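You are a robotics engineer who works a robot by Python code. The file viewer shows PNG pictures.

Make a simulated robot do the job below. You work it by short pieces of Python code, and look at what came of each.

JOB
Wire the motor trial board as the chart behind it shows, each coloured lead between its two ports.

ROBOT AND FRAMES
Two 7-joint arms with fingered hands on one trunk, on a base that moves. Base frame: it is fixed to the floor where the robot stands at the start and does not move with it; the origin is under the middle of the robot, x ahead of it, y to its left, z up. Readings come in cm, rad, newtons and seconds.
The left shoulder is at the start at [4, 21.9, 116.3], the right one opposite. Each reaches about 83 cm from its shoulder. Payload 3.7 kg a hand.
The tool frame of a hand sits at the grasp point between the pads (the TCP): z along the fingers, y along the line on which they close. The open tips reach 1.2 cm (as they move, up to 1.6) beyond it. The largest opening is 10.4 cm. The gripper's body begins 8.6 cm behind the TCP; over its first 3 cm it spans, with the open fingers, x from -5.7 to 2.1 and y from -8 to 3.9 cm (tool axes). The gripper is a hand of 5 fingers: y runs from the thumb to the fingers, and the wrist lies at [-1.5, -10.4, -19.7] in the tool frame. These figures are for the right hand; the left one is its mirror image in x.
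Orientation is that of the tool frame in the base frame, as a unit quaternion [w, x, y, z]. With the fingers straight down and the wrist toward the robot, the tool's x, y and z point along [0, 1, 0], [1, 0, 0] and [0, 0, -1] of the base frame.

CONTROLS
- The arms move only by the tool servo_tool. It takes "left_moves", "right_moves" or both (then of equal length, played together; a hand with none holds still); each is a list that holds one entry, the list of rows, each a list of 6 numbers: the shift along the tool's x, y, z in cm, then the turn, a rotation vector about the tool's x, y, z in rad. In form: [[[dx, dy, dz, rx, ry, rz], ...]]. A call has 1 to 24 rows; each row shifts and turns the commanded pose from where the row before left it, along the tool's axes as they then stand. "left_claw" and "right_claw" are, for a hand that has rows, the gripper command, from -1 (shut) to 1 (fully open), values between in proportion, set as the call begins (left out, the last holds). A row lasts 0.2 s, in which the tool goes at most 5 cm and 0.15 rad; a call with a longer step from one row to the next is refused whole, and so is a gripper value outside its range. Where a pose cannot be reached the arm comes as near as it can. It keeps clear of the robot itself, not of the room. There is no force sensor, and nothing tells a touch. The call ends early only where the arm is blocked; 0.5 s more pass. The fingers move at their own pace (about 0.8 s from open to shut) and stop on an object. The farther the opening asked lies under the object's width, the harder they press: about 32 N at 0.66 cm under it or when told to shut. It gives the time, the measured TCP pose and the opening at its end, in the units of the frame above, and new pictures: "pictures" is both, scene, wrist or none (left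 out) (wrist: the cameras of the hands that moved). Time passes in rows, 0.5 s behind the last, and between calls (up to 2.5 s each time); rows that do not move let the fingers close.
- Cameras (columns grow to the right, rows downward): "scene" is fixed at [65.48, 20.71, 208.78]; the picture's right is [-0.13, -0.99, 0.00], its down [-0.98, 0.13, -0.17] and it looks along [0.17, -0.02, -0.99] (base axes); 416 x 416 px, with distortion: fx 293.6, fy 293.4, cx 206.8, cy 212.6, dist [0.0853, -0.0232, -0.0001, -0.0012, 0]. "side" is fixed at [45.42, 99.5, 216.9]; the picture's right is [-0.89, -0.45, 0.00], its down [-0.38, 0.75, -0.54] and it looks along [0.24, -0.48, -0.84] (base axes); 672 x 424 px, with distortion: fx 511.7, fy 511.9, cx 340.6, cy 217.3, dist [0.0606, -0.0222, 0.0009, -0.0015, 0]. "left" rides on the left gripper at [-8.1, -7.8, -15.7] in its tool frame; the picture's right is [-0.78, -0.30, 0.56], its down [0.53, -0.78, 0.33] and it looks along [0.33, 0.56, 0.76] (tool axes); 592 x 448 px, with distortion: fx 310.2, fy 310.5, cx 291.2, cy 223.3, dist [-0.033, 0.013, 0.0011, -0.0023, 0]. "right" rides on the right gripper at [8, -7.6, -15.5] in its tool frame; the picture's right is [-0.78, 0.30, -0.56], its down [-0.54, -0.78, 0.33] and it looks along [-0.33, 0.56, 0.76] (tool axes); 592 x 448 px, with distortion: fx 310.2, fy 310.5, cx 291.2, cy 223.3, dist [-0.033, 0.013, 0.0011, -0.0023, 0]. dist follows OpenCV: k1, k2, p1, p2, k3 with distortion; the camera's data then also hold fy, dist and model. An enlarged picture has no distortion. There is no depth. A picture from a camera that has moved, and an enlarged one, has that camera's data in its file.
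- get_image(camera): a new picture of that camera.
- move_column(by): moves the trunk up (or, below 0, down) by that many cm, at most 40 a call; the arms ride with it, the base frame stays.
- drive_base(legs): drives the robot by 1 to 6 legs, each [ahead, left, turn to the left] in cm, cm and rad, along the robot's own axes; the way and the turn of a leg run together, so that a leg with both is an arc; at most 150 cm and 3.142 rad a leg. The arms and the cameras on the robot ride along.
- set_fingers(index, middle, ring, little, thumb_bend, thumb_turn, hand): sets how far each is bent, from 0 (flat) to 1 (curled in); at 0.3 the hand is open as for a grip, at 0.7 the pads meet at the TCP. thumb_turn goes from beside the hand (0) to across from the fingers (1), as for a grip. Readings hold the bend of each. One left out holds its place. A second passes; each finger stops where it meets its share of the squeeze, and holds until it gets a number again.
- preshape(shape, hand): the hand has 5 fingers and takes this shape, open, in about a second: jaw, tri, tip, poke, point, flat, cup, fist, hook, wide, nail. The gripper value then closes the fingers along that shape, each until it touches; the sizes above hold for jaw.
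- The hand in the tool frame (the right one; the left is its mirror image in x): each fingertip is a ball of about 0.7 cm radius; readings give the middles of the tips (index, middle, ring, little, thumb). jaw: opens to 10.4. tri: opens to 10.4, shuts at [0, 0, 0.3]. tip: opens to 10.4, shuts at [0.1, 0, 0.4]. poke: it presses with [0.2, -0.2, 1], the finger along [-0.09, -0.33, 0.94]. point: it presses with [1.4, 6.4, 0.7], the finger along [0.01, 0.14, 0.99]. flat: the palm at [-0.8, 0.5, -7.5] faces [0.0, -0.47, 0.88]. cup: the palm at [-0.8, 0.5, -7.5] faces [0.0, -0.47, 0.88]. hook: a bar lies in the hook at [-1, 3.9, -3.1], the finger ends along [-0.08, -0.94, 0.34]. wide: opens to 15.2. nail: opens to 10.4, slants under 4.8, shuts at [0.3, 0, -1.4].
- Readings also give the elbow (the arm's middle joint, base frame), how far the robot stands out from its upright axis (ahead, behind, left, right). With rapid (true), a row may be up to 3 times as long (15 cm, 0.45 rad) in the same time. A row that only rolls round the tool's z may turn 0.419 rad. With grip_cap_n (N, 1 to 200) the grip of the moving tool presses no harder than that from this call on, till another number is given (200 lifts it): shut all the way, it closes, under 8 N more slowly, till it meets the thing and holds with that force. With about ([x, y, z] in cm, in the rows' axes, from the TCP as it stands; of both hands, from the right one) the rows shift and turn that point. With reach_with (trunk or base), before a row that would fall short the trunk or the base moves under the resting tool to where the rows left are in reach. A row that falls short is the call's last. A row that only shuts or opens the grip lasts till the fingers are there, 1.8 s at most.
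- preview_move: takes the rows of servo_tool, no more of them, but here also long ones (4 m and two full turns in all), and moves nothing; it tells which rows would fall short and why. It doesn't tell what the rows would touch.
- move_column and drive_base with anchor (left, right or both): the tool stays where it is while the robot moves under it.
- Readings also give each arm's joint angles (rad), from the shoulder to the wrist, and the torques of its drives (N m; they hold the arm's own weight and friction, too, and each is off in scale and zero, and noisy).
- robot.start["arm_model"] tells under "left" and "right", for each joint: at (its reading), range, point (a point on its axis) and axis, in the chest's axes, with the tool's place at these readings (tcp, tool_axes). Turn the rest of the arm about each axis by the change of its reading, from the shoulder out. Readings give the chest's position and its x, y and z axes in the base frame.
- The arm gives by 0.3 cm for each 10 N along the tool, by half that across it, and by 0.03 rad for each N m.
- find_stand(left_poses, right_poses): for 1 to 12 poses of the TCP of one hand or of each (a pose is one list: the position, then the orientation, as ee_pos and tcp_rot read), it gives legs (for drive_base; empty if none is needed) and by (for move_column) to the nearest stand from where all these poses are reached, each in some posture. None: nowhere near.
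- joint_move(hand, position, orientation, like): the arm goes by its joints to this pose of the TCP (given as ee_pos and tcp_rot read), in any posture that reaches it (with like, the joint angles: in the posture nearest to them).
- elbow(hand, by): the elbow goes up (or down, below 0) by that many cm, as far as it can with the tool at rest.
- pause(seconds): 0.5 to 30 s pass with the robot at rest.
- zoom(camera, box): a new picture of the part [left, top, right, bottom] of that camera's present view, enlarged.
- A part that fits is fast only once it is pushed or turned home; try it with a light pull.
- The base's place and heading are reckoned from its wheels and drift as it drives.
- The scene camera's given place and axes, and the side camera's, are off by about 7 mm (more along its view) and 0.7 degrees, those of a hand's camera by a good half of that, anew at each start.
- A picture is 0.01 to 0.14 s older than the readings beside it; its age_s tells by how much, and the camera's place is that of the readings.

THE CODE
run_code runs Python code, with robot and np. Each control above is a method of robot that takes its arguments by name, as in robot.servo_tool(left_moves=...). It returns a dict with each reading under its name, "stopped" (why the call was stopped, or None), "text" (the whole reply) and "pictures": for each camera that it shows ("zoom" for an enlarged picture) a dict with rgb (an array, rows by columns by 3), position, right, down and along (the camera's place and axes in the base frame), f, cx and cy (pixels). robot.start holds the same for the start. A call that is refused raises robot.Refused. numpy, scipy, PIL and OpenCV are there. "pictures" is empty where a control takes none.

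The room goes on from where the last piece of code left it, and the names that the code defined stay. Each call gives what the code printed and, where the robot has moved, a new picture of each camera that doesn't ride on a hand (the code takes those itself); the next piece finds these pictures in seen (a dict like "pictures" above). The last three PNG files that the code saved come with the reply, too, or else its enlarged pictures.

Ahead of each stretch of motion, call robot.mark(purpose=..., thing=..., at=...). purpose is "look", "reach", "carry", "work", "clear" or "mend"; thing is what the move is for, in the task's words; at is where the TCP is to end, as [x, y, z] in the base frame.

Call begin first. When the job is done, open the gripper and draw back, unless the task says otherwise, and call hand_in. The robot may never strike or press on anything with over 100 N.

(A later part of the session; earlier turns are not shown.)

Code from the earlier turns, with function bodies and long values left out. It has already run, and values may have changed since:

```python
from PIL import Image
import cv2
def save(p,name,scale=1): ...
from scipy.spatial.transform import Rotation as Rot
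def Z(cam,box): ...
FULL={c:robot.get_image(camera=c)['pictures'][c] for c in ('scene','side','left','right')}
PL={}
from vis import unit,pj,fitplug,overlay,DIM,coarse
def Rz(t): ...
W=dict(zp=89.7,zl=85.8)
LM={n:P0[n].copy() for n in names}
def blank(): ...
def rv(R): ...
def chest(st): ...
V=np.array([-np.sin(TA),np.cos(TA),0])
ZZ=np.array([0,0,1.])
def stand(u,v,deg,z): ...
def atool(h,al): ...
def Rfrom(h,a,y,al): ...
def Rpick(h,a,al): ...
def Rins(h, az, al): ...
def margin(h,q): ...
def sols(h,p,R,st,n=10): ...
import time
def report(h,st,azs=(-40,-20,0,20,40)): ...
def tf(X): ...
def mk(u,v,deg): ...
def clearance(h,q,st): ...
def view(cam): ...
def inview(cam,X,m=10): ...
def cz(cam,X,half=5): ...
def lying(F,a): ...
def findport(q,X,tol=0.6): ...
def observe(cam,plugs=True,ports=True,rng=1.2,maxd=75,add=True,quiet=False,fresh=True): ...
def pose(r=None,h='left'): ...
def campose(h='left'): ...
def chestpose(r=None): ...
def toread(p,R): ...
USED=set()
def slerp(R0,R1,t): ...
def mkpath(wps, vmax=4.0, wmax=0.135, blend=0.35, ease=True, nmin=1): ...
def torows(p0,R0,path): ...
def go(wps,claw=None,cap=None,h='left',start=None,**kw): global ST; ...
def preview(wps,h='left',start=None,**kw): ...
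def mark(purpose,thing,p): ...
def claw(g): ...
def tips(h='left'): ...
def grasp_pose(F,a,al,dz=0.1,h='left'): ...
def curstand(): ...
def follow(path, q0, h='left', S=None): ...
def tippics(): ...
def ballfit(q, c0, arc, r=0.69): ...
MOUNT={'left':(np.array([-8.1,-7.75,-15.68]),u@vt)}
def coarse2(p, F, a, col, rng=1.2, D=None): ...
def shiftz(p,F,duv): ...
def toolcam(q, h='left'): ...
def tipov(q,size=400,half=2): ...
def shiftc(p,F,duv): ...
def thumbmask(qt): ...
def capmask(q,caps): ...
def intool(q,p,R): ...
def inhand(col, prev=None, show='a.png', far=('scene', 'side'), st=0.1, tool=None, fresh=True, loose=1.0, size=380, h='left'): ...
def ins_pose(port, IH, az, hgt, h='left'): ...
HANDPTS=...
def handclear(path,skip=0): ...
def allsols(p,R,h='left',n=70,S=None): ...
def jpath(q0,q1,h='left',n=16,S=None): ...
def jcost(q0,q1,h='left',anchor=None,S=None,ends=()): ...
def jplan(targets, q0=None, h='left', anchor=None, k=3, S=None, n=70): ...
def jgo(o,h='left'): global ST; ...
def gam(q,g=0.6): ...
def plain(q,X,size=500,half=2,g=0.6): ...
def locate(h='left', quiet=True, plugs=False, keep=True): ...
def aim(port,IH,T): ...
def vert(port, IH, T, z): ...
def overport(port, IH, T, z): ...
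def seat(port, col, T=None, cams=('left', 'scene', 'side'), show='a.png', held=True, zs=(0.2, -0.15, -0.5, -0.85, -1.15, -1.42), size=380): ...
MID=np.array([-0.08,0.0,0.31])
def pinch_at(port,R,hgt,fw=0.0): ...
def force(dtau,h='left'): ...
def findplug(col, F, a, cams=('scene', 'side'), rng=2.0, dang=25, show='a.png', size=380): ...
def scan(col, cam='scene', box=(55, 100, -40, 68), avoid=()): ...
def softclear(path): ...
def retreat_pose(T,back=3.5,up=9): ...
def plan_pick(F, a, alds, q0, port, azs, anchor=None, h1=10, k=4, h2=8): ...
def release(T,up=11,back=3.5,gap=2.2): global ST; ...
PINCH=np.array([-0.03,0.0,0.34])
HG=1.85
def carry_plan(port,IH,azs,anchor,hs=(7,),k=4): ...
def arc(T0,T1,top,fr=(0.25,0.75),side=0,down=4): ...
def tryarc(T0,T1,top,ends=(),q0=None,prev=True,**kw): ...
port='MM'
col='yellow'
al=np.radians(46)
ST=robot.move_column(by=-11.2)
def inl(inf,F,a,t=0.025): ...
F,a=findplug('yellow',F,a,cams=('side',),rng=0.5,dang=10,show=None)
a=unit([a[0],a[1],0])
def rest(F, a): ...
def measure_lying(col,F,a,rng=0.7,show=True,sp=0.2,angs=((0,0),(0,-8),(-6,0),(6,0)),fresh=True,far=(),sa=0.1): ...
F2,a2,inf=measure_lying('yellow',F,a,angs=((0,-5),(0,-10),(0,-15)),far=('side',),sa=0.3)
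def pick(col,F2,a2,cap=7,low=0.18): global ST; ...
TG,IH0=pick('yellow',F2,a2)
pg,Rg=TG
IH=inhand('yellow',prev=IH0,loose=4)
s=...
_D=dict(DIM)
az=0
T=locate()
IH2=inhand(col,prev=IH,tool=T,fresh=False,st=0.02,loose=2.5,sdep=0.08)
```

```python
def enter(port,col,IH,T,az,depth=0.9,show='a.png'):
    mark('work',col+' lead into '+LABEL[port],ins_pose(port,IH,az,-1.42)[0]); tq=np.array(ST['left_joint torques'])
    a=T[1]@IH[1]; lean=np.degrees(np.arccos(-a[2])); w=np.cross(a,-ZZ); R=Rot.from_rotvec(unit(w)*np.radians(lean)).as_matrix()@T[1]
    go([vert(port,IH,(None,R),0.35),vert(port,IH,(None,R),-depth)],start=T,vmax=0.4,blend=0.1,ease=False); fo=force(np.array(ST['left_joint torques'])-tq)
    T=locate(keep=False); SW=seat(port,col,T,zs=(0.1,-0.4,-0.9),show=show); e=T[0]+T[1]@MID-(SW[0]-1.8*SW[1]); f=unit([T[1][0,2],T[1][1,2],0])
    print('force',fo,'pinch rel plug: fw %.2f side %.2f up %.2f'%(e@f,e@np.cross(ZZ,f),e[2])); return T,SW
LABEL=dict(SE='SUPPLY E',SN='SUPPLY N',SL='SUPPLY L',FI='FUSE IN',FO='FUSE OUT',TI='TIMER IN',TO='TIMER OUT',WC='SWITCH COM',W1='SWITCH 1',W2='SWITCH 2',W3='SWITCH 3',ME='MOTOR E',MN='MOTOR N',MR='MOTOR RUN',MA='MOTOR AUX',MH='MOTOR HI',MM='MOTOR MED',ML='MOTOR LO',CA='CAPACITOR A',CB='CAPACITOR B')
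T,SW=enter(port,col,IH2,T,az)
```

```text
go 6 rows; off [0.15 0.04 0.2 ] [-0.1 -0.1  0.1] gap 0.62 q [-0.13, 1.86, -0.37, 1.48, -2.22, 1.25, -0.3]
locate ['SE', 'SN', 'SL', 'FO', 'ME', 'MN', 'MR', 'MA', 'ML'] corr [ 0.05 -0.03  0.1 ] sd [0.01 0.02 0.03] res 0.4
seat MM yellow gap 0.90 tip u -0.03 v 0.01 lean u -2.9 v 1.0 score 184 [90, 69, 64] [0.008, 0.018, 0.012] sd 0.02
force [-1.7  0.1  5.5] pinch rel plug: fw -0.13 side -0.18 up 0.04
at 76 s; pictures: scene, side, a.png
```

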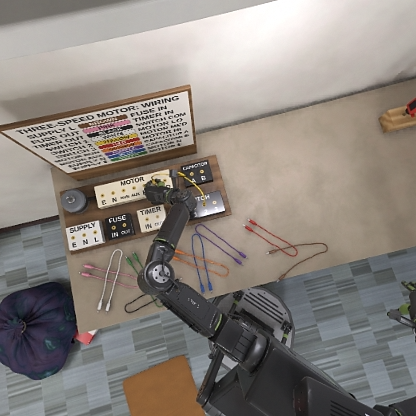

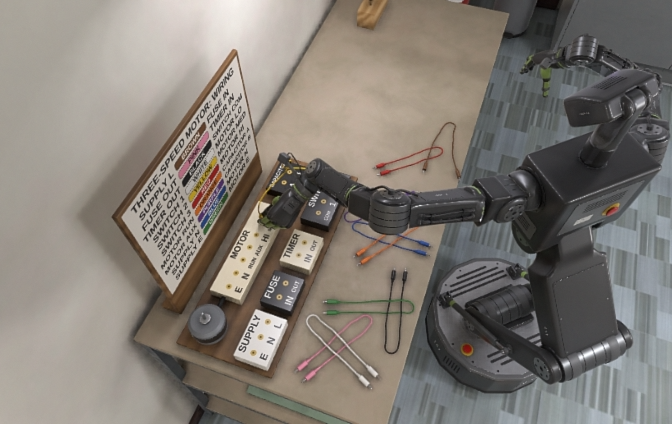

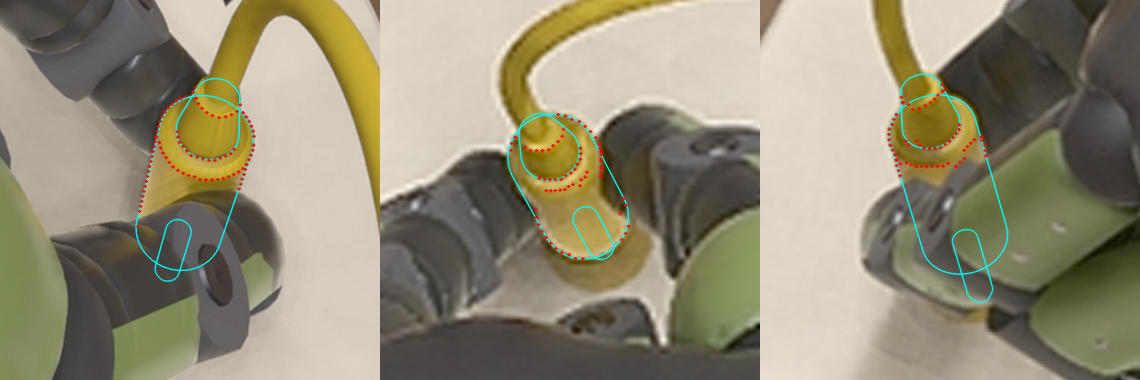

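```python
def shift(T,d,n,**kw):
    global ST
    ST=robot.servo_tool(left_moves=[kw.pop('pre',[])+[[float(x) for x in np.r_[T[1].T@np.array(d)/n,0,0,0]]]*n],**kw)
    if ST['stopped']: print('STOPPED',ST['stopped'])
def press(port,col,T,SW,loaded=0.0,over=1.4,show='a.png'):
    # returns the pose, the seat and how far the aim lies under the unloaded height
    X=LM[port]; gap=SW[0][2]-X[2]; G=SW[0]-1.8*SW[1]; tq=np.array(ST['left_joint torques'])
    dz=max(0,gap-0.42)+over-loaded; d=np.r_[(X-G)[:2]*0.8,-dz]; mark('work','press '+col+' plug home in '+LABEL[port],T[0]-[0,0,gap])
    shift(T,d,5,pre=[[0.]*6],left_claw=-1,grip_cap_n=200); tot=dz+loaded; h0=(T[0]+T[1]@MID)[2]
    fo=force(np.array(ST['left_joint torques'])-tq); T=locate(keep=False); SW=seat(port,col,T,zs=(-1.0,-1.42),show=show)
    e=T[0]+T[1]@MID-(SW[0]-1.8*SW[1]); f=unit([T[1][0,2],T[1][1,2],0]); load=tot-(h0-(T[0]+T[1]@MID)[2])
    print('force',fo,'load %.2f pinch rel plug: fw %.2f side %.2f up %.2f'%(load,e@f,e@np.cross(ZZ,f),e[2])); return T,SW,load
T,SW,load=press(port,col,T,SW,loaded=0.3)
```

```text
locate ['SE', 'SN', 'SL', 'FI', 'FO', 'ME', 'MN', 'MR', 'MA'] corr [0.   0.01 0.13] sd [0.02 0.03 0.03] res 0.3
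seat MM yellow gap 0.38 tip u -0.03 v 0.00 lean u -0.2 v -2.4 score 147 [86, 58, 54] [0.01, 0.025, 0.009] sd 0.02
force [-2.9 -3.1 13.7] load 1.17 pinch rel plug: fw -0.13 side -0.41 up -0.15
at 77 s; pictures: scene, side, a.png
```

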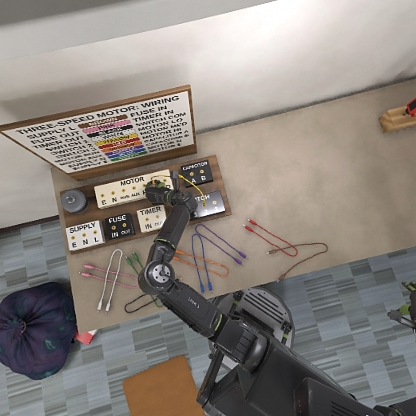

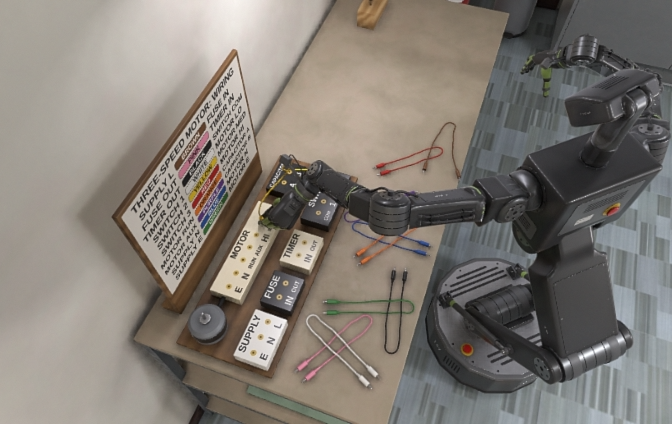

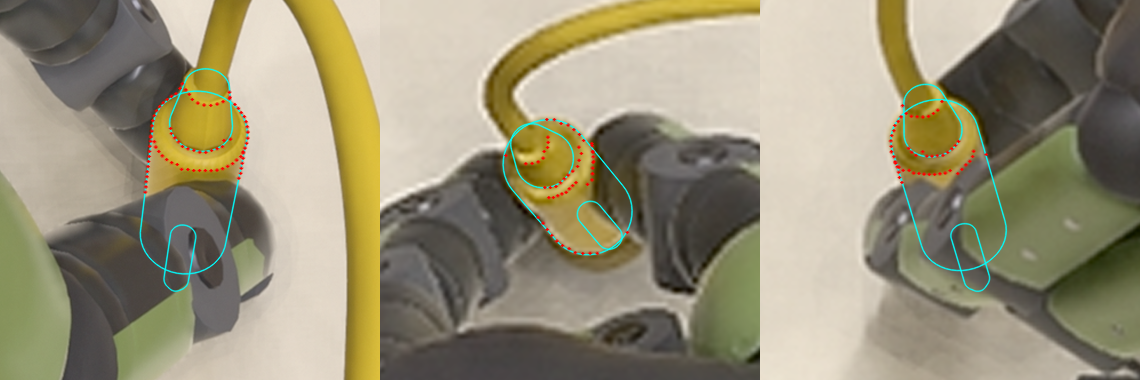

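```python
def more(port,col,T,SW,load,dz=0.6,show='a.png'):
    X=LM[port]; G=SW[0]-1.8*SW[1]; tq=np.array(ST['left_joint torques']); h0=(T[0]+T[1]@MID)[2]
    shift(T,np.r_[(X-G)[:2]*0.8,-dz],2); fo=force(np.array(ST['left_joint torques'])-tq); T=locate(keep=False); SW=seat(port,col,T,zs=(-1.0,-1.42),show=show)
    e=T[0]+T[1]@MID-(SW[0]-1.8*SW[1]); f=unit([T[1][0,2],T[1][1,2],0]); load=load+dz-(h0-(T[0]+T[1]@MID)[2])
    print('force',fo,'load %.2f pinch rel plug: fw %.2f side %.2f up %.2f'%(load,e@f,e@np.cross(ZZ,f),e[2])); return T,SW,load
T,SW,load=more(port,col,T,SW,load)
```

```text
locate ['SE', 'SN', 'SL', 'FI', 'ME', 'MN', 'MR', 'MA', 'ML'] corr [ 0.06 -0.04  0.11] sd [0.01 0.02 0.03] res 0.3
seat MM yellow gap -0.03 tip u -0.02 v 0.01 lean u -0.3 v -2.0 score 149 [75, 59, 58] [0.012, 0.017, 0.014] sd 0.02
force [1.2 3.9 2.6] load 1.34 pinch rel plug: fw -0.14 side -0.47 up -0.18
at 78 s; pictures: scene, side, a.png
```

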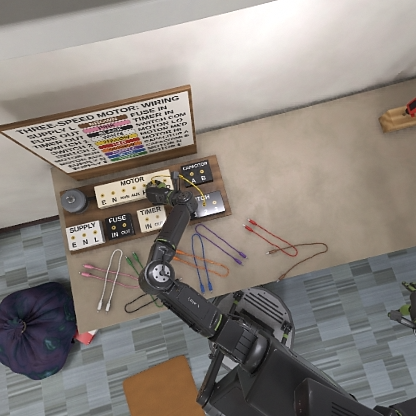

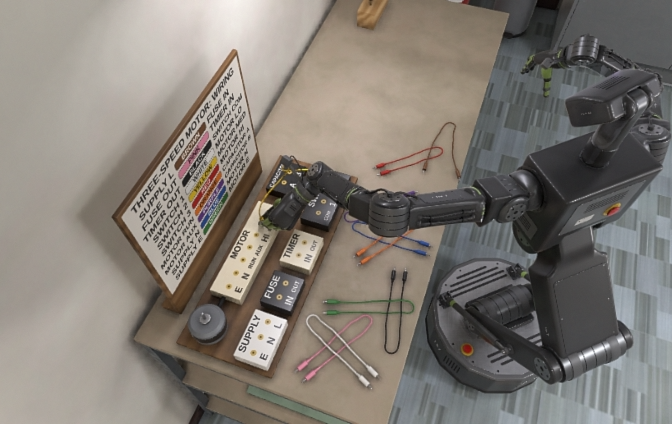

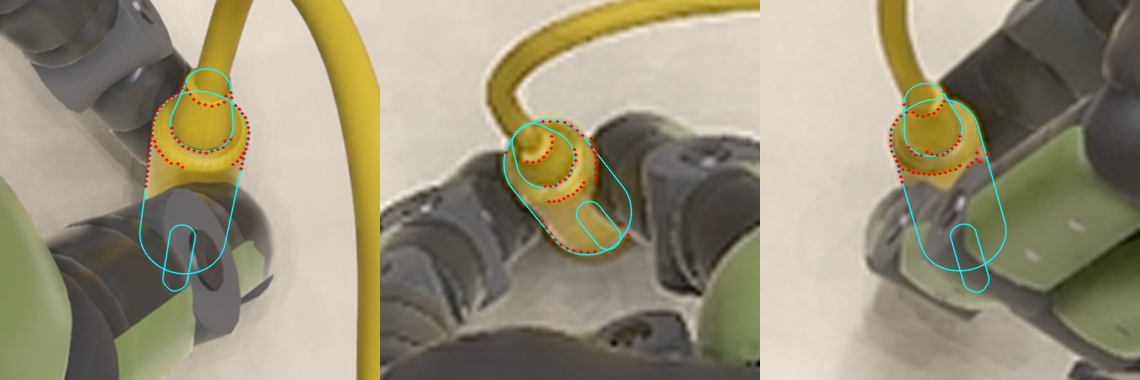

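```python
def pull(port,col,T,load,extra=0.25):
    mark('work','light pull on the '+col+' plug',T[0]+[0,0,0.1]); shift(T,[0,0,load+extra],3)
    T=locate(keep=False); SW=seat(port,col,T,zs=(-1.0,-1.42),show=None); ok=SW[0][2]-LM[port][2]<0.15
    if ok: USED.add(port); DONE[port]=col
    return T,ok
DONE={'W2':'yellow'}
T,ok=pull(port,col,T,load)
if ok: release(T,up=13)
def board(name='b.png',sc=1.5): save(Z('side',[205,145,380,385]),name,sc)
save(Z('scene',[130,140,260,270]),'a.png',2); board()
```

```text
locate ['SE', 'SN', 'SL', 'FI', 'FO', 'ME', 'MN', 'MR', 'MA'] corr [-0.05 -0.06  0.07] sd [0.02 0.03 0.03] res 0.4
seat MM yellow gap -0.02 tip u -0.02 v 0.01 lean u -0.3 v -1.6 score 147 [83, 62, 57] [0.009, 0.024, 0.017] sd 0.03
at 81 s; pictures: scene, side, a.png, b.png
```

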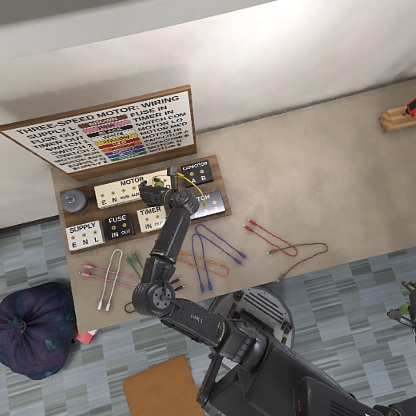

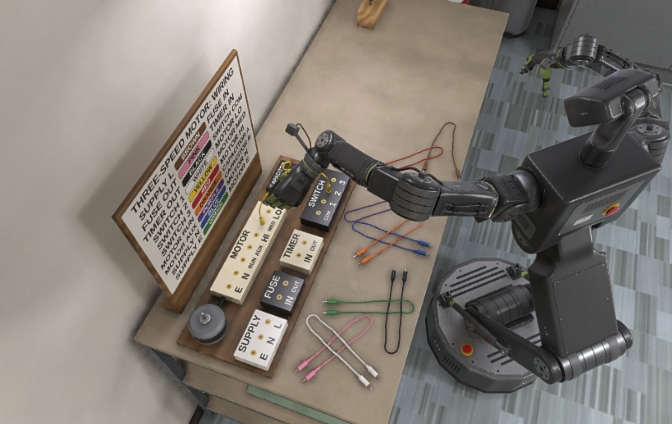

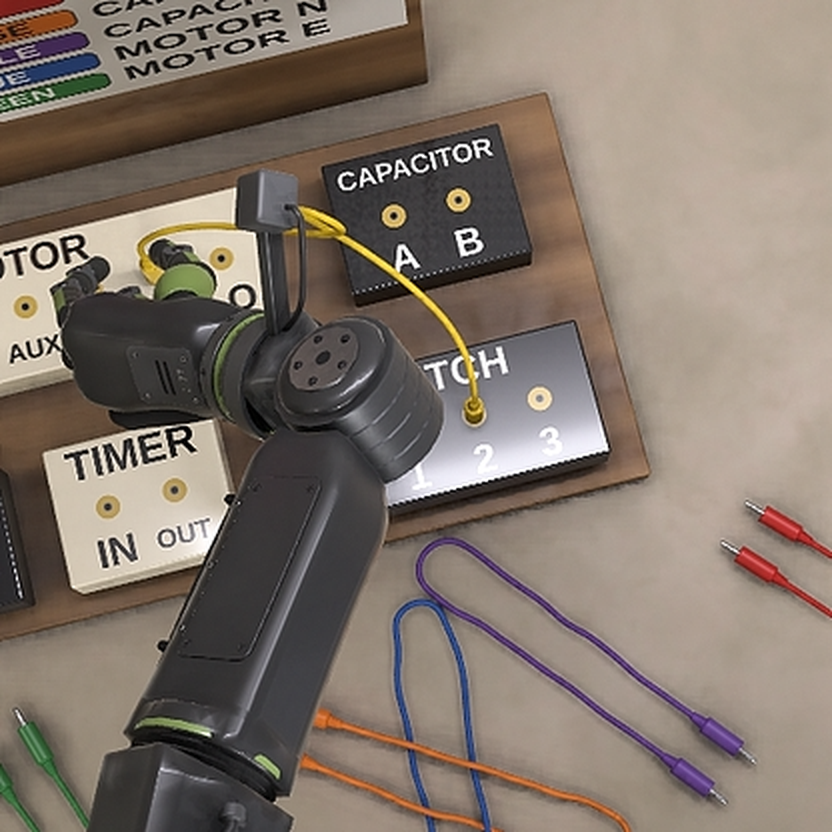

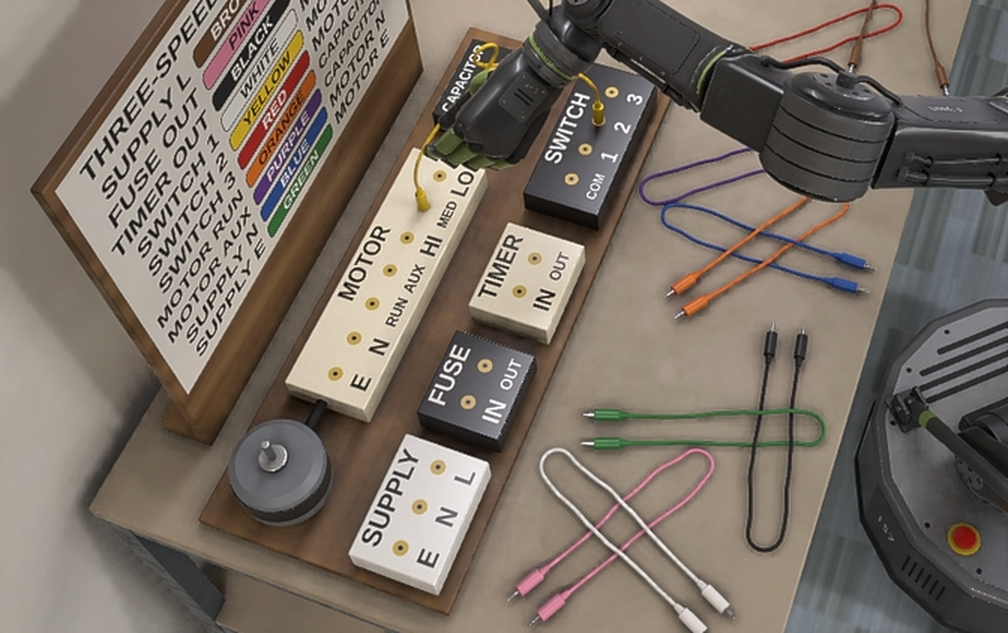

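```python
open('plan.py','a').write('''
def plan_pick(F,a,alds,port,azs,q0=None,dzs=(0,),h1s=(6,10),k=4,top=104,nsol=50):
    # posture for the pick (reached by a joint move), looking ahead to the carry by tool rows
    out=[]; S0=curstand(); q0=np.array(ST['left_joint angles'] if q0 is None else q0)
    for dz in dzs:
      S=S0[:3]+(S0[3]+dz,)
      for ald in alds:
        A=np.radians(ald); pg,Rg=grasp_pose(F,a,A,dz=0.15); fake=(MID+HG*atool('left',A),atool('left',A))
        for h1 in h1s:
            c=[(jcost(q0,q,S=S,ends=[(pg+[0,0,h1/2],Rg),(pg,Rg)]),q) for q in allsols(pg+[0,0,h1],Rg,n=nsol,S=S)]
            c=[((c1+0.7*max(0,1-sf),dict(i1,soft=round(sf,1))),q) for (c1,i1),q in sorted(c,key=lambda x:x[0][0])[:12] for sf in [softclear(jpath(q0,q,S=S)[1:])]]
            c.sort(key=lambda x:x[0][0]); fam={}
            for (c1,i1),q in c:
                key=(np.sign(q[5]),round(q[2]/1.2),round(q[6]/2))
                if key in fam or c1>c[0][0][0]+6: continue
                fam[key]=1; qg=follow([(pg+[0,0,h1/2],Rg),(pg,Rg)],q,S=S)[0][-1]; best=None
                for az in azs:
                    T1=ins_pose(port,fake,az,1); path=mkpath([(pg,Rg),(pg+[0,0,4],Rg)]+arc((pg+[0,0,4],Rg),T1,top,fr=(0.15,0.85))+[ins_pose(port,fake,az,-2.4)])
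                    qs,e=follow(path,qg,S=S); m=margin('left',qs[-1]); ac=min(clearance('left',x,S) for x in qs[::3])
                    c2=len(path)*0.15+np.abs(np.diff(qs,axis=0)).sum()*0.1+60*e+6*max(0,0.3-m)+max(0,1-ac)+2*max(0,0.5-qs[-1][3])*4
                    if best is None or c2<best[0]: best=(c2,dict(e=round(e,3),mg=round(m,2),ac=round(ac,1),n=len(path)),az,qs[-1])
                out.append((c1+best[0]+0.08*abs(ald-45)+(0.8 if dz else 0),i1,ald,q,(pg+[0,0,h1],Rg),best,dz,h1))
    out.sort(key=lambda o:o[0]); f=lambda d:' '.join(f'{a}={float(b):g}' for a,b in d.items())
    for o in out[:k]: print(round(o[0],1),'al',o[2],'dz',o[6],'h1',o[7],o[3].round(1).tolist(),f(o[1]),'\\n     -> az',o[5][2],o[5][3].round(1).tolist(),f(o[5][1]))
    return out
''')
exec(open('plan.py').read()); print(curstand(),ST['trunk travel left (down, up)'])
def plugof(k): a=unit([*PL[k][1][:2],0]); return LM[k]+1.4*a,a
t=time.time()
for k,pt,azs in ((('purple',0),'CB',(-15,0,15)),(('orange',0),'MR',(0,15)),(('red',1),'W3',(0,15)),(('blue',0),'SN',(-15,0,15))):
    print(k); O=plan_pick(*plugof(k),(45,),pt,azs,dzs=(0,10),k=2)
print(time.time()-t); blank()
```

```text
(np.float64(24.49017865306826), np.float64(1.3747818084471715), np.float64(-0.7032441509362289), np.float64(111.49)) [-35.2, 12.0]
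('purple', 0)
8.8 al 45 dz 0 h1 10 [-0.6, 2.4, -0.1, 1.7, -0.2, 1.7, -0.6] L=45 rot=93 dev=5.2 sink=1.4 hc=5.2 ac=15.1 mg=0.12 over=0 top=106 soft=2.5 
     -> az -15 [-0.8, 2.3, 0.1, 1.6, -2.1, 1.1, 0.1] e=0 mg=0.31 ac=4.8 n=19
10.1 al 45 dz 0 h1 6 [-0.7, 2.4, -0.1, 1.7, -0.2, 1.6, -0.6] L=46 rot=93 dev=5 sink=0.3 hc=3.5 ac=12.4 mg=0.13 over=0 top=106 soft=-0.9 
     -> az -15 [-0.8, 2.3, 0.0, 1.6, -2.1, 1.1, 0.1] e=0 mg=0.31 ac=4.8 n=19
('orange', 0)
('red', 1)
10.5 al 45 dz 0 h1 6 [-0.8, 2.4, 0.4, 2.4, -2.3, 1.4, -1.7] L=45 rot=149 dev=6.1 sink=0 hc=5.7 ac=14.8 mg=0.08 over=0 top=106 soft=1.5 
     -> az 0 [-0.8, 2.3, 0.2, 2.0, -1.9, 1.5, 0.5] e=0 mg=0.28 ac=12.6 n=24
20.3 al 45 dz 10 h1 6 [0.5, 1.0, -0.9, 2.3, -0.0, -1.9, 0.6] L=69 rot=260 dev=19.2 sink=0 hc=5.9 ac=13.8 mg=0.14 over=0 top=116 soft=1.8 
     -> az 15 [0.5, -0.1, 0.6, 1.6, -1.3, -1.6, 2.1] e=0 mg=0.27 ac=0.1 n=25
('blue', 0)
7.7 al 45 dz 0 h1 6 [-0.2, 2.3, -0.5, 2.2, -0.9, 1.6, -0.8] L=47 rot=86 dev=6.8 sink=1.6 hc=3.1 ac=14.9 mg=0.26 over=0 top=106 soft=2.9 
     -> az 15 [1.0, 2.1, -1.8, 1.4, -2.3, 0.8, -0.3] e=0 mg=0.42 ac=9.6 n=19
8.8 al 45 dz 0 h1 10 [-0.1, 2.5, -0.6, 2.3, -0.8, 1.6, -0.9] L=45 rot=86 dev=5.7 sink=1.9 hc=5.6 ac=15 mg=0.08 over=0 top=106 soft=4.9 
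     -> az 15 [1.0, 2.1, -1.8, 1.4, -2.3, 0.8, -0.3] e=0 mg=0.42 ac=9.6 n=19
9.88996148109436
at 81 s; pictures: z.png
```

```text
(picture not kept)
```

```python
def approach(col,F,a,o,thing,far=('scene','side'),purpose='reach',gap=None):
    global ST,al
    al=np.radians(o[2]); pg,Rg=grasp_pose(F,a,al,dz=0); mark(purpose,thing,pg)
    if o[6]: ST=robot.move_column(by=float(o[6]))
    jgo(o); view('left'); r=preview([(pg,Rg)],start=campose())
    assert r['text'].startswith('every'),r['text']
    go([(pg+[0,0,1.8],Rg)],start=campose(),vmax=3.5,claw=None if gap is None else claw(gap))
    return measure_lying(col,F,a,far=[c for c in far if seenin(c,col,F,a)])
def seenin(c,col,F,a,th=0.6):
    q=cz(c,F-1.4*a,4); H=hulls(q,F,a,DIM); Tm=np.zeros(q['rgb'].shape[:2],np.uint8); cv2.fillConvexPoly(Tm,H['body'][0].round().astype(np.int32),1)
    return (colmask(q['rgb'],col)&(Tm>0)).sum()>th*Tm.sum()
col='purple'; port='CB'; F,a=findplug(col,*plugof((col,0)),rng=0.6,dang=5,show=None); a=unit([a[0],a[1],0])
O=plan_pick(F,a,(45,),port,(-15,0,15),h1s=(10,),k=2,nsol=80); o=O[0]; assert o[0]<12
USED.update({(col,0),(col,1)})
F2,a2,inf=approach(col,F,a,o,'purple lead, first plug')
```

```text
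plug purple u,v [66.7 -2.7] dz -0.00 az -141 tilt 0.2 [np.float64(0.92), np.float64(0.0)] [76] [0.01]
8.2 al 45 dz 0 h1 10 [-0.6, 2.4, -0.1, 1.7, -0.2, 1.7, -0.5] L=45 rot=93 dev=5.5 sink=1.8 hc=4.6 ac=14.9 mg=0.21 over=0 top=106 soft=1.6 
     -> az -15 [-0.8, 2.2, 0.1, 1.6, -2.1, 1.1, 0.1] e=0 mg=0.32 ac=4.8 n=19
jgo off [ 0.08  0.01 -0.04] q [-0.53, 2.35, -0.07, 1.72, -0.23, 1.68, -0.47] gap 2.2 t 84.7
go 4 rows; off [-0.16  0.06  0.3 ] [ 0.3 -0.2  0.1] gap 2.2 q [-0.76, 2.3, -0.0, 1.7, -0.3, 1.51, -0.52]
lying purple 0.86 moved [ 0.02 -0.02  0.03] turn 2.0 tilt -1.0 rest 0.00 score 69 [88] [0.012] in tool [-1.54 -0.12  1.65]
at 86 s; pictures: scene, side, a.png
```

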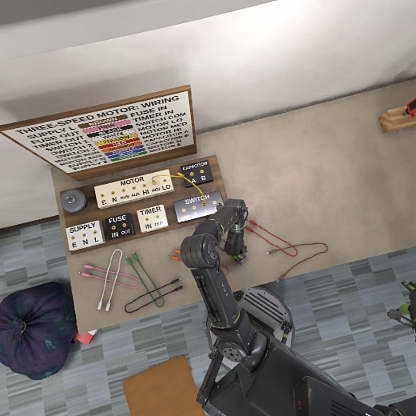

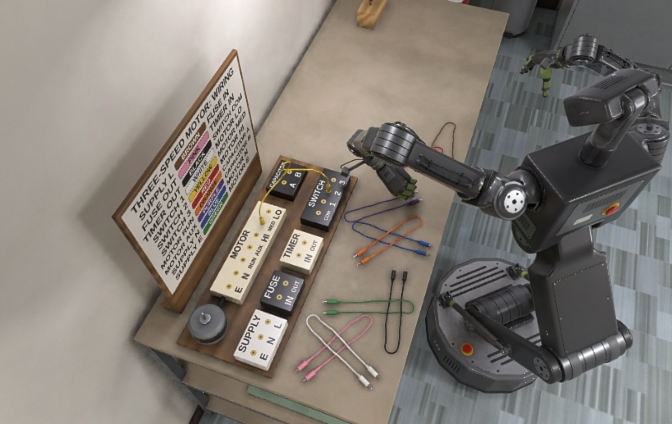

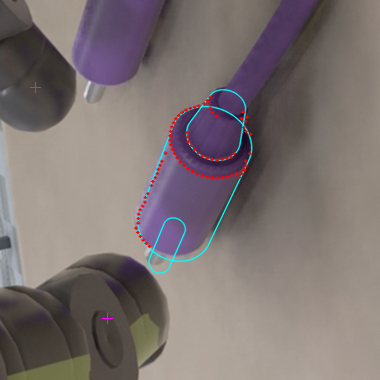

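```python
for ald in (45,48,50):
    pg,Rg=grasp_pose(F2,a2,np.radians(ald),dz=0.2); X=pg+Rg@HANDPTS[1,:3]; print(ald,tf(X),X[2],handclear([(pg,Rg)],1))
p,R=campose(); X=p+R@HANDPTS[1,:3]
Image.fromarray(np.hstack([overlay(gam(cz(c,X,6)),X+[0,0,50],ZZ,450,4,ctr=X,pts=[X,p+R@MOUNT['left'][0]]) if 0 else plain(cz(c,X,6),X,450,5) for c in('scene','side')])).save('a.png')
q=cz('side',X,6); print(np.round((pj(q,[p+R@MOUNT['left'][0],X])-pj(q,X))*45/(q['f']/((X-q['position'])@q['along']))+225))
```

```text
45 [87.598  3.857] 92.94308333349379 [-0.156]
48 [87.332  3.629] 93.89343883977035 [0.794]
50 [87.134  3.46 ] 94.5162776911572 [1.417]
[[290. 252.]
 [225. 225.]]
at 86 s; pictures: a.png
```

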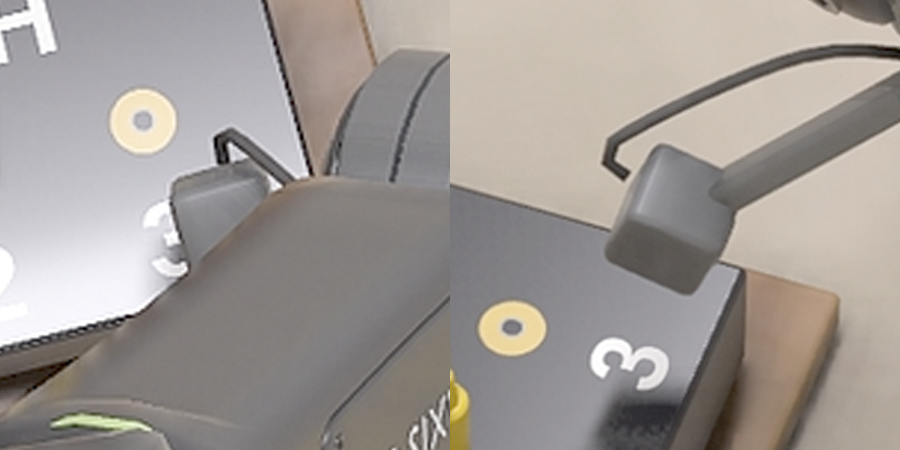

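```python
s=open('hand.py').read().replace("[-8.6,-8.5,-17,2.6]","[-8.6,-8.5,-17,2.0]"); open('hand.py','w').write(s); exec(s)
al=np.radians(47)
def lift(col,TG,IH0,port,thing,h=4):
    pg,Rg=TG; mark('carry',thing,LM[port]+[0,0,2])
    go([(pg+[0,0,1.5],Rg),(pg+[0,0,h],Rg)],start=TG,vmax=1.5,ease=False)
    return inhand(col,prev=IH0,loose=4)
TG,IH0=pick(col,F2,a2); IH=lift(col,TG,IH0,port,'purple lead, first plug'); print(tips())
T=campose()
for az in (0,10,20): tryarc(T,ins_pose(port,IH,az,1.1),103,ends=[ins_pose(port,IH,az,-2.9)],fr=(0.15,0.85),side=-3)
```

```text
go 4 rows; off [-0.01  0.22  0.05] [-0.4  0.4 -0.5] gap 2.19 q [-0.81, 2.3, 0.0, 1.69, -0.3, 1.46, -0.51]
touch [0.5 0.7 7. ] down off [ 0.08  0.11 -0.  ] gap 0.44 t 87.7
go 3 rows; off [0.12 0.25 0.06] [-0.2  0.2 -0.1] gap 0.31 q [-0.67, 2.31, -0.05, 1.72, -0.28, 1.53, -0.48]
inhand al 47.6 yaw -0.3 h 1.77 off -0.22 y -0.09 tip [ 2.13 -0.    2.69] T [0. 0. 0.] ['left'] [85] [0.011] [0.1  0.1  0.16 0.01 0.03]
(array([-0.04,  1.13,  0.47]), array([-0.11, -1.13,  0.29]))
17 e 0.000 [-0.97  2.37  0.14  1.43 -1.9   1.22  0.2 ] mg 0.18 hc 7.1 soft 0.4 every row is in reach
17 e 0.000 [-1.08  2.43  0.2   1.27 -1.72  1.32  0.19] mg 0.08 hc 7.1 soft 0.4 every row is in reach
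17 e 0.036 [-1.12  2.54  0.12  1.14 -1.48  1.34  0.18] mg 0.03 hc 7.4 soft 0.3 every row is in reach
at 89 s; pictures: scene, side, a.png
```

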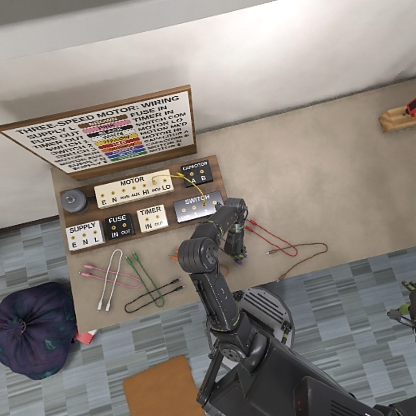

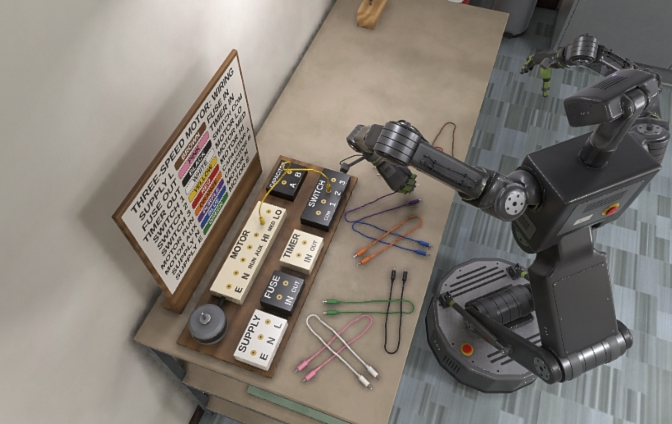

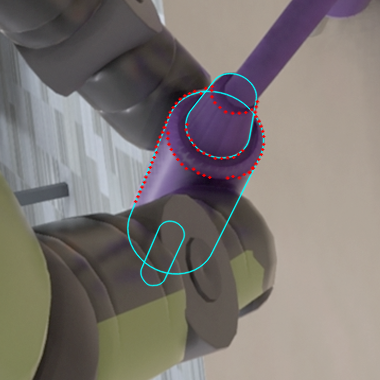

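```python
az=10
go(arc(T,ins_pose(port,IH,az,1.1),103,fr=(0.15,0.85),side=-3),start=T); print(tips())
T=locate(); IH2=inhand(col,prev=IH,tool=T,fresh=False,st=0.02,loose=2.5,sdep=0.08); aim(port,IH2,T); save(FULL['left'],'b.png')
```

```text
go 17 rows; off [-0.2  -0.08 -0.14] [-0.2  0.3 -0.3] gap 0.46 q [-0.96, 2.38, 0.23, 1.33, -1.77, 1.4, 0.13]
(array([-0.04,  1.13,  0.47]), array([ 0.08, -1.03,  0.37]))
locate ['TI', 'TO', 'MR', 'MA'] corr [-0.02  0.06  0.1 ] sd [0.05 0.04 0.05] res 0.4
inhand al 49.9 yaw -2.5 h 1.83 off -0.37 y 0.06 tip [2.27 0.05 2.8 ] T [-0.01  0.01 -0.  ] ['left', 'scene', 'side'] [94, 57, 59] [0.01, 0.031, 0.01] [0.04 0.06 0.04 0.01 0.02]
aim CB tip-port u -0.14 v -0.22 z 0.84  lean u -2.2 v -2.6
at 93 s; pictures: scene, side, a.png, b.png
```

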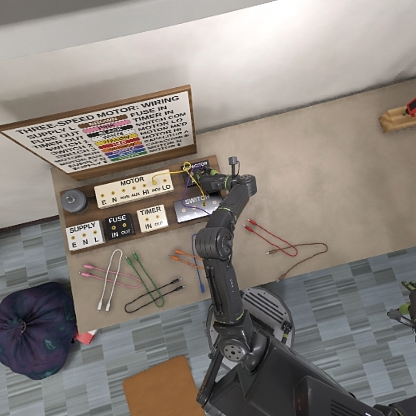

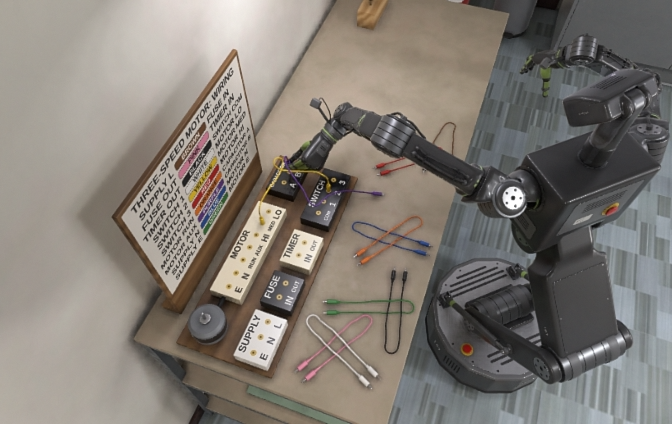

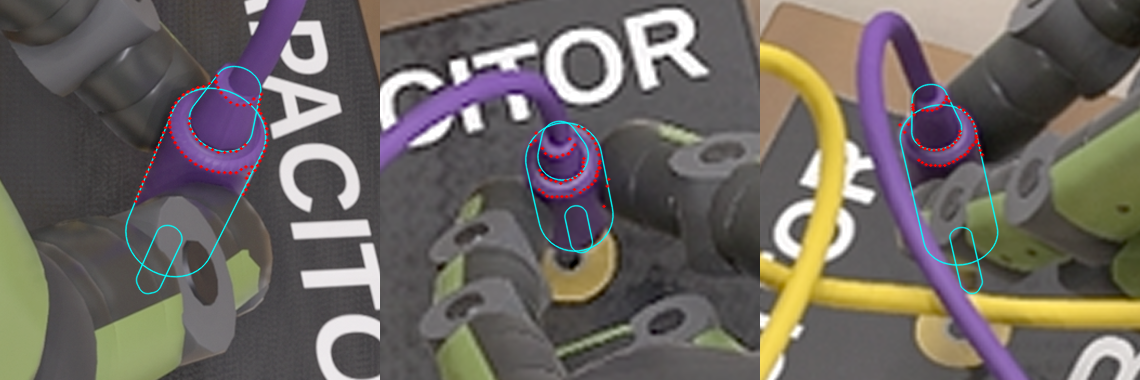

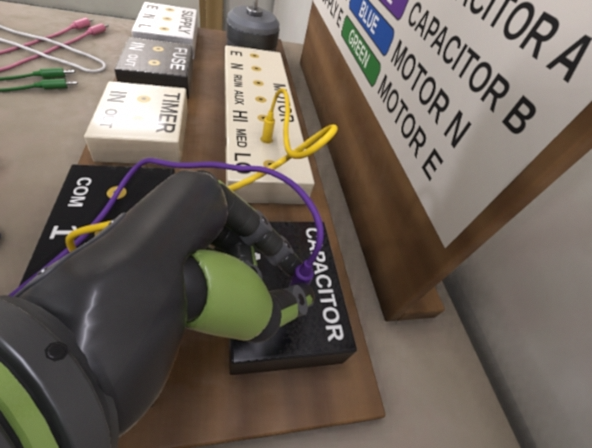

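```python
def recentre(port,col,T,SW,az=None,fw=0.05,ald=None):
    global ST
    X=LM[port]; gap=SW[0][2]-X[2]; R=T[1] if ald is None else Rins('left',np.radians(az),np.radians(ald))
    p,R=pinch_at(port,R,gap+1.95,fw); p=p-0.12*R[:,1]; mark('work','centre the pinch on the '+col+' plug',p)
    path=mkpath([(T[0]+[0,0,0.2],T[1]),(p,R)],vmax=0.4,wmax=0.1,ease=False,nmin=2); rows=torows(T[0]-[0,0,0.2],T[1],[T]+path)
    ST=robot.servo_tool(left_moves=[rows],left_claw=claw(1.9)); T=locate(keep=False); SW=seat(port,col,T,zs=(gap-1.42,),show=None)
    e=T[0]+T[1]@MID-(SW[0]-1.8*SW[1]); f=unit([T[1][0,2],T[1][1,2],0]); print('open pinch rel plug: fw %.2f side %.2f up %.2f'%(e@f,e@np.cross(ZZ,f),e[2]))
    return T,SW,e@f
def home(port,col,T,SW,az,ald=None,over=1.8):
    X=LM[port]; e=T[0]+T[1]@MID-(SW[0]-1.8*SW[1]); f=unit([T[1][0,2],T[1][1,2],0]); loaded=0.3; ims=[SW[2]['im']]
    if e@f<-0.2 or ald is not None or e[2]<-0.45:
        T,SW,fw=recentre(port,col,T,SW,az,ald=ald); loaded=0
        if fw<-0.17 or fw>0.3: shift(T,(0.05-fw)*f,1); T=locate(keep=False)
    T,SW,load=press(port,col,T,SW,loaded,over,show=None)
    for i in range(2):
        e=T[0]+T[1]@MID-(SW[0]-1.8*SW[1])
        if SW[0][2]-X[2]>0.15 and e@f>-0.45 and e[2]>-0.7 and load<2.4: T,SW,load=more(port,col,T,SW,load,0.5,show=None)
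    Image.fromarray(np.vstack([im[:,:min(i.shape[1] for i in ims+[SW[2]['im']])] for im in ims+[SW[2]['im']]])).resize((855,570)).save('a.png')
    return T,SW,load
T,SW=enter(port,col,IH2,T,az,depth=1.05)
assert SW[0][2]-LM[port][2]<1.15
T,SW,load=home(port,col,T,SW,az)
```

```text
go 5 rows; off [-0.2   0.02  0.16] [ 0.4 -0.3  0.1] gap 0.37 q [-1.03, 2.42, 0.22, 1.32, -1.8, 1.4, 0.21]
locate ['TI', 'TO', 'W1', 'MR', 'MA'] corr [-0.11 -0.07  0.09] sd [0.03 0.03 0.05] res 0.4
seat CB purple gap 0.73 tip u -0.03 v -0.03 lean u -0.8 v 1.0 score 151 [92, 76, 63] [0.009, 0.019, 0.028] sd 0.02
force [-2.8 -1.1  5. ] pinch rel plug: fw -0.42 side -0.19 up 0.06
locate ['FO', 'TI', 'TO', 'W1', 'MR', 'MA'] corr [ 0.06 -0.11  0.1 ] sd [0.03 0.03 0.05] res 0.5
seat CB purple gap 0.66 tip u -0.03 v 0.00 lean u 0.2 v 0.5 score 204 [114, 86, 67] [0.013, 0.016, 0.019] sd 0.02
open pinch rel plug: fw 0.15 side -0.11 up 0.16
locate ['FO', 'TI', 'TO', 'WC', 'W1', 'MR', 'MA'] corr [-0.05 -0.06  0.06] sd [0.03 0.03 0.04] res 0.6
seat CB purple gap -0.02 tip u -0.00 v -0.01 lean u 1.5 v -0.6 score 134 [83, 59, 37] [0.009, 0.014, 0.028] sd 0.03
force [-1.2  2.5 21.8] load 1.09 pinch rel plug: fw 0.23 side -0.25 up -0.11
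at 98 s; pictures: scene, side, a.png
```

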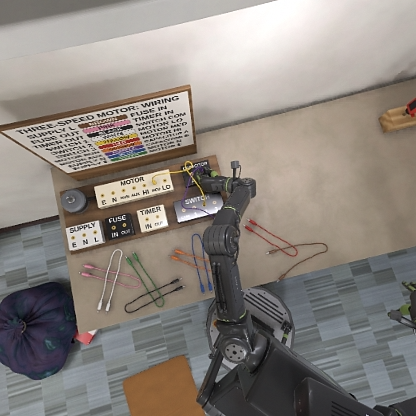

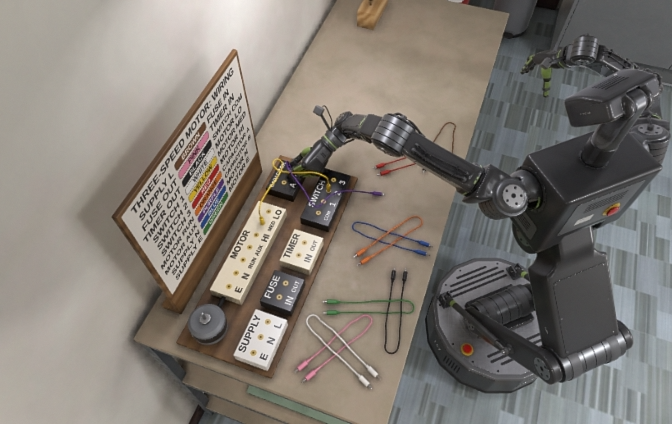

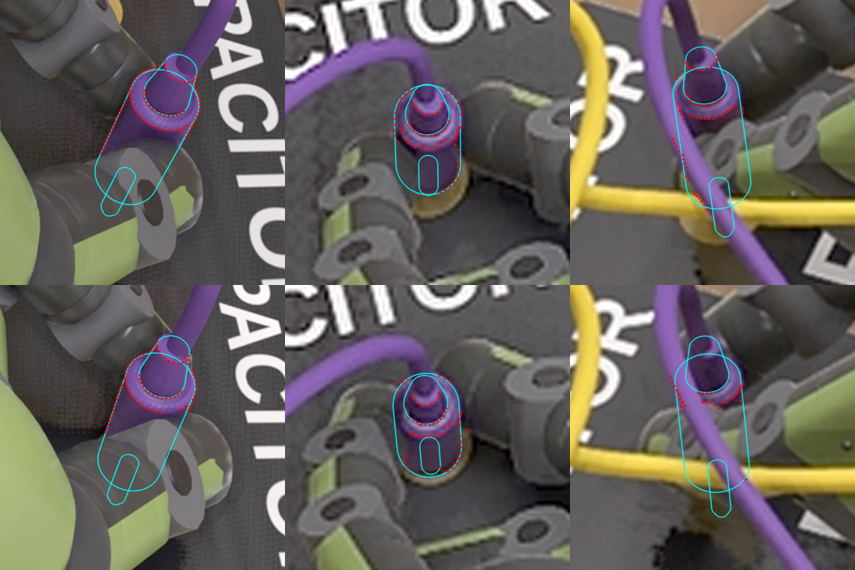

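```python
recentre.__defaults__=(None,-0.03,None)
T,ok=pull(port,col,T,load); assert ok
release(T,up=13)
F,a=scan(col,'side',box=(64,87,-10,13))[0]; F,a=findplug(col,F,a,cams=('side','scene'))
def clear_table(F,a,alds=(45,50,55,60,65,70),dzs=(0,)):
    S0=curstand()
    for ald in alds:
        pg,Rg=grasp_pose(F,a,np.radians(ald),dz=0.2); X=pg+Rg@HANDPTS[1,:3]
        print(ald,handclear([(pg,Rg)],1).round(1),'cam',tf(X).round(1),X[2].round(1),[round(max([margin('left',q) for q in allsols(pg,Rg,n=30,S=S0[:3]+(S0[3]+dz,))]+[-1]),2) for dz in dzs])
clear_table(F,a,dzs=(0,11)); board()
```

```text
locate ['FO', 'TI', 'TO', 'WC', 'W1', 'MR', 'MA'] corr [-0.05 -0.04  0.13] sd [0.03 0.03 0.04] res 0.6
seat CB purple gap -0.02 tip u -0.02 v 0.02 lean u 1.2 v -0.3 score 123 [73, 57, 33] [0.011, 0.019, 0.02] sd 0.03
scan purple 0.85 [76.1  1.3] 190.0
plug purple u,v [76.1  1.3] dz -0.00 az -169 tilt -0.0 [np.float64(0.89), np.float64(0.0)] [99] [0.013]
45 [1.5] cam [97.5 -3.1] 92.9 [np.float64(0.15), np.float64(0.2)]
50 [1.9] cam [96.9 -3.2] 94.5 [np.float64(0.3), np.float64(0.17)]
55 [2.1] cam [96.2 -3.3] 96.0 [np.float64(0.25), np.float64(0.35)]
60 [2.3] cam [95.3 -3.5] 97.4 [np.float64(0.17), np.float64(0.33)]
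65 [2.4] cam [94.4 -3.7] 98.8 [np.float64(0.21), np.float64(0.29)]
70 [2.5] cam [93.3 -3.9] 100.1 [np.float64(0.21), np.float64(0.28)]
at 101 s; pictures: scene, side, a.png, b.png
```

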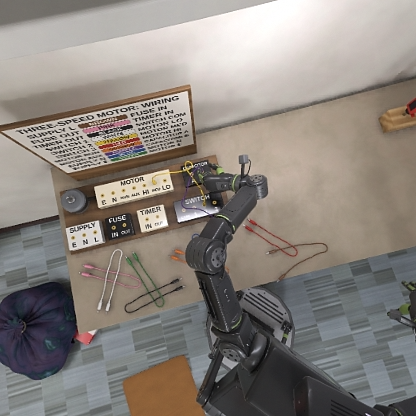

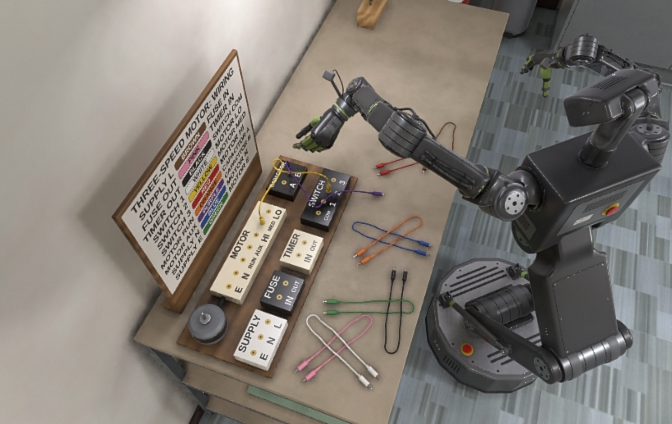

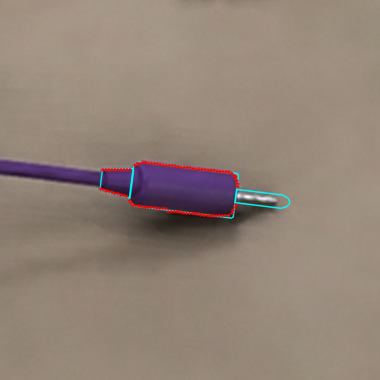

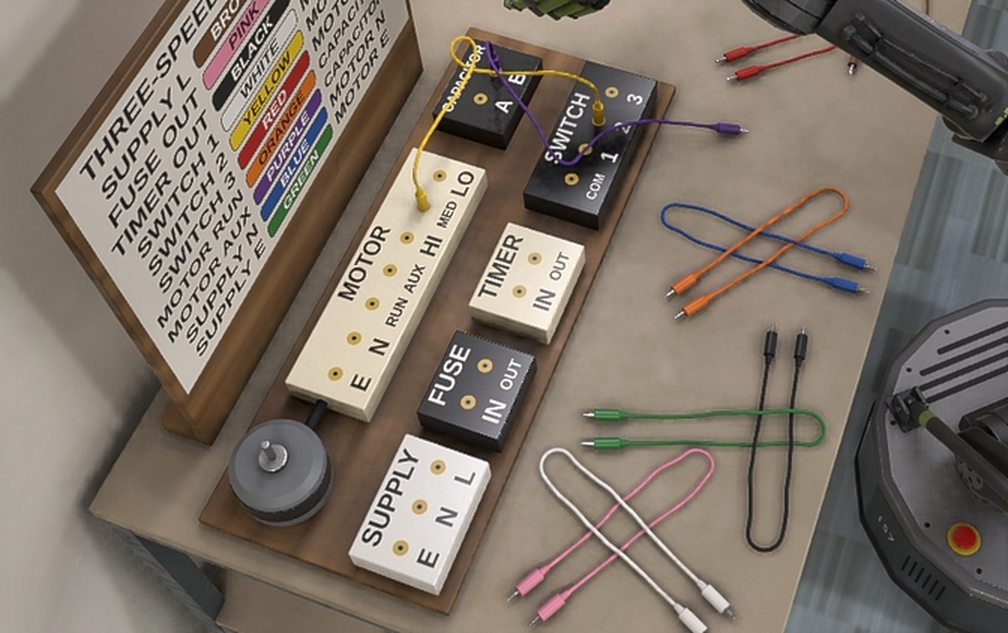

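```python
port='MA'; a=unit([a[0],a[1],0])
O=plan_pick(F,a,(47,52),port,(-15,0,15),h1s=(7,10,13),k=3,nsol=80); o=O[0]; assert o[0]<12 and o[1]['soft']>-0.5
F2,a2,inf=approach(col,F,a,o,'purple lead, second plug')
```

```text
10.4 al 52 dz 0 h1 10 [-0.8, 2.5, 0.0, 1.3, -0.6, 1.9, -0.9] L=28 rot=91 dev=5 sink=0.6 hc=2.8 ac=14.1 mg=0.08 over=0 top=106 soft=-0.8 
     -> az 15 [-0.4, 2.0, -0.5, 1.4, -2.1, 1.1, 0.2] e=0 mg=0.6 ac=1.5 n=19
12.5 al 52 dz 0 h1 7 [-0.9, 2.3, 0.3, 1.3, -0.7, 1.9, -0.8] L=29 rot=90 dev=4.6 sink=0.3 hc=1.7 ac=13.8 mg=0.08 over=0 top=106 soft=-0.8 
     -> az 15 [-0.4, 2.0, -0.5, 1.4, -2.2, 1.1, 0.1] e=0 mg=0.62 ac=1.5 n=19
13.5 al 47 dz 0 h1 7 [-0.9, 2.4, 0.1, 1.3, -0.6, 1.9, -0.9] L=29 rot=96 dev=5.1 sink=0.3 hc=1.1 ac=12.9 mg=0.05 over=0 top=106 soft=-0.8 
     -> az 15 [-0.5, 2.0, -0.5, 1.3, -2.0, 1.0, 0.0] e=0 mg=0.58 ac=2.9 n=19
Traceback (most recent call last):
  File "code76", line 3, in <module>
    O=plan_pick(F,a,(47,52),port,(-15,0,15),h1s=(7,10,13),k=3,nsol=80); o=O[0]; assert o[0]<12 and o[1]['soft']>-0.5
                                                                                       ^^^^^^^^^^^^^^^^^^^^^^^^^^^^^
AssertionError
at 101 s; pictures: none, as the robot has not moved
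```

```python
T=campose()
for ald in (47,51):
    pg,Rg=grasp_pose(F,a,np.radians(ald),dz=0); p0,R0=T
    wp=[(p0*0.45+pg*0.55+[0,0,8.5]-V*2,slerp(R0,Rg,0.4)),(pg+[0,0,8],slerp(R0,Rg,0.88)),(pg+[0,0,4],Rg),(pg+[0,0,1.8],Rg)]; path=mkpath([T]+wp+[(pg,Rg)]); qs,e=follow(path,ST['left_joint angles'])
    print(ald,round(e,3),qs[-1],softclear(path[:-4]).round(1),handclear(path,1).min().round(1),preview(wp+[(pg,Rg)],start=T)['text'].split('\n')[0][:200])
O=plan_pick(F,a,(47,),port,(0,15),dzs=(6,11),h1s=(7,10),k=3,nsol=80); blank()
```

```text
47 0.0 [-1.12   2.376  0.259  1.227 -0.657  1.822 -0.911] -1.3 1.3 left hand would fall short: row 12 (row 12: joint 2, 6 at its end (1 is at the shoulder); short by 0.8 cm and 0.07 rad; another posture of the arm reaches the last pose; with reach_with the robot look
51 0.0 [-1.08   2.343  0.294  1.295 -0.722  1.789 -0.815] -1.3 1.4 every row is in reach
24.0 al 47 dz 6 h1 10 [-1.0, 2.5, 0.1, 1.3, -0.6, 1.8, -1.0] L=30 rot=96 dev=5 sink=0 hc=5 ac=14.5 mg=0.03 over=0 top=112 soft=0.4 
     -> az 15 [-0.8, 1.9, -0.3, 1.2, -2.0, 1.0, 0.1] e=0.061 mg=0.37 ac=2.9 n=19
24.9 al 47 dz 6 h1 7 [-1.1, 2.4, 0.1, 1.2, -0.6, 1.8, -1.0] L=32 rot=96 dev=4.8 sink=0 hc=3.6 ac=14.3 mg=0.03 over=0 top=112 soft=-0.8 
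     -> az 15 [-0.8, 1.9, -0.3, 1.2, -2.0, 1.0, 0.1] e=0.061 mg=0.37 ac=2.9 n=19
46.8 al 47 dz 11 h1 7 [1.4, -0.1, 1.7, 1.2, 0.9, 1.9, -2.0] L=129 rot=403 dev=43 sink=0 hc=6.1 ac=11.9 mg=0.08 over=0 top=143 soft=1.2 
     -> az 15 [1.1, 0.4, 1.8, 1.1, 1.4, 0.5, -1.5] e=0 mg=0.78 ac=2.9 n=19
at 101 s; pictures: scene, side, z.png
```

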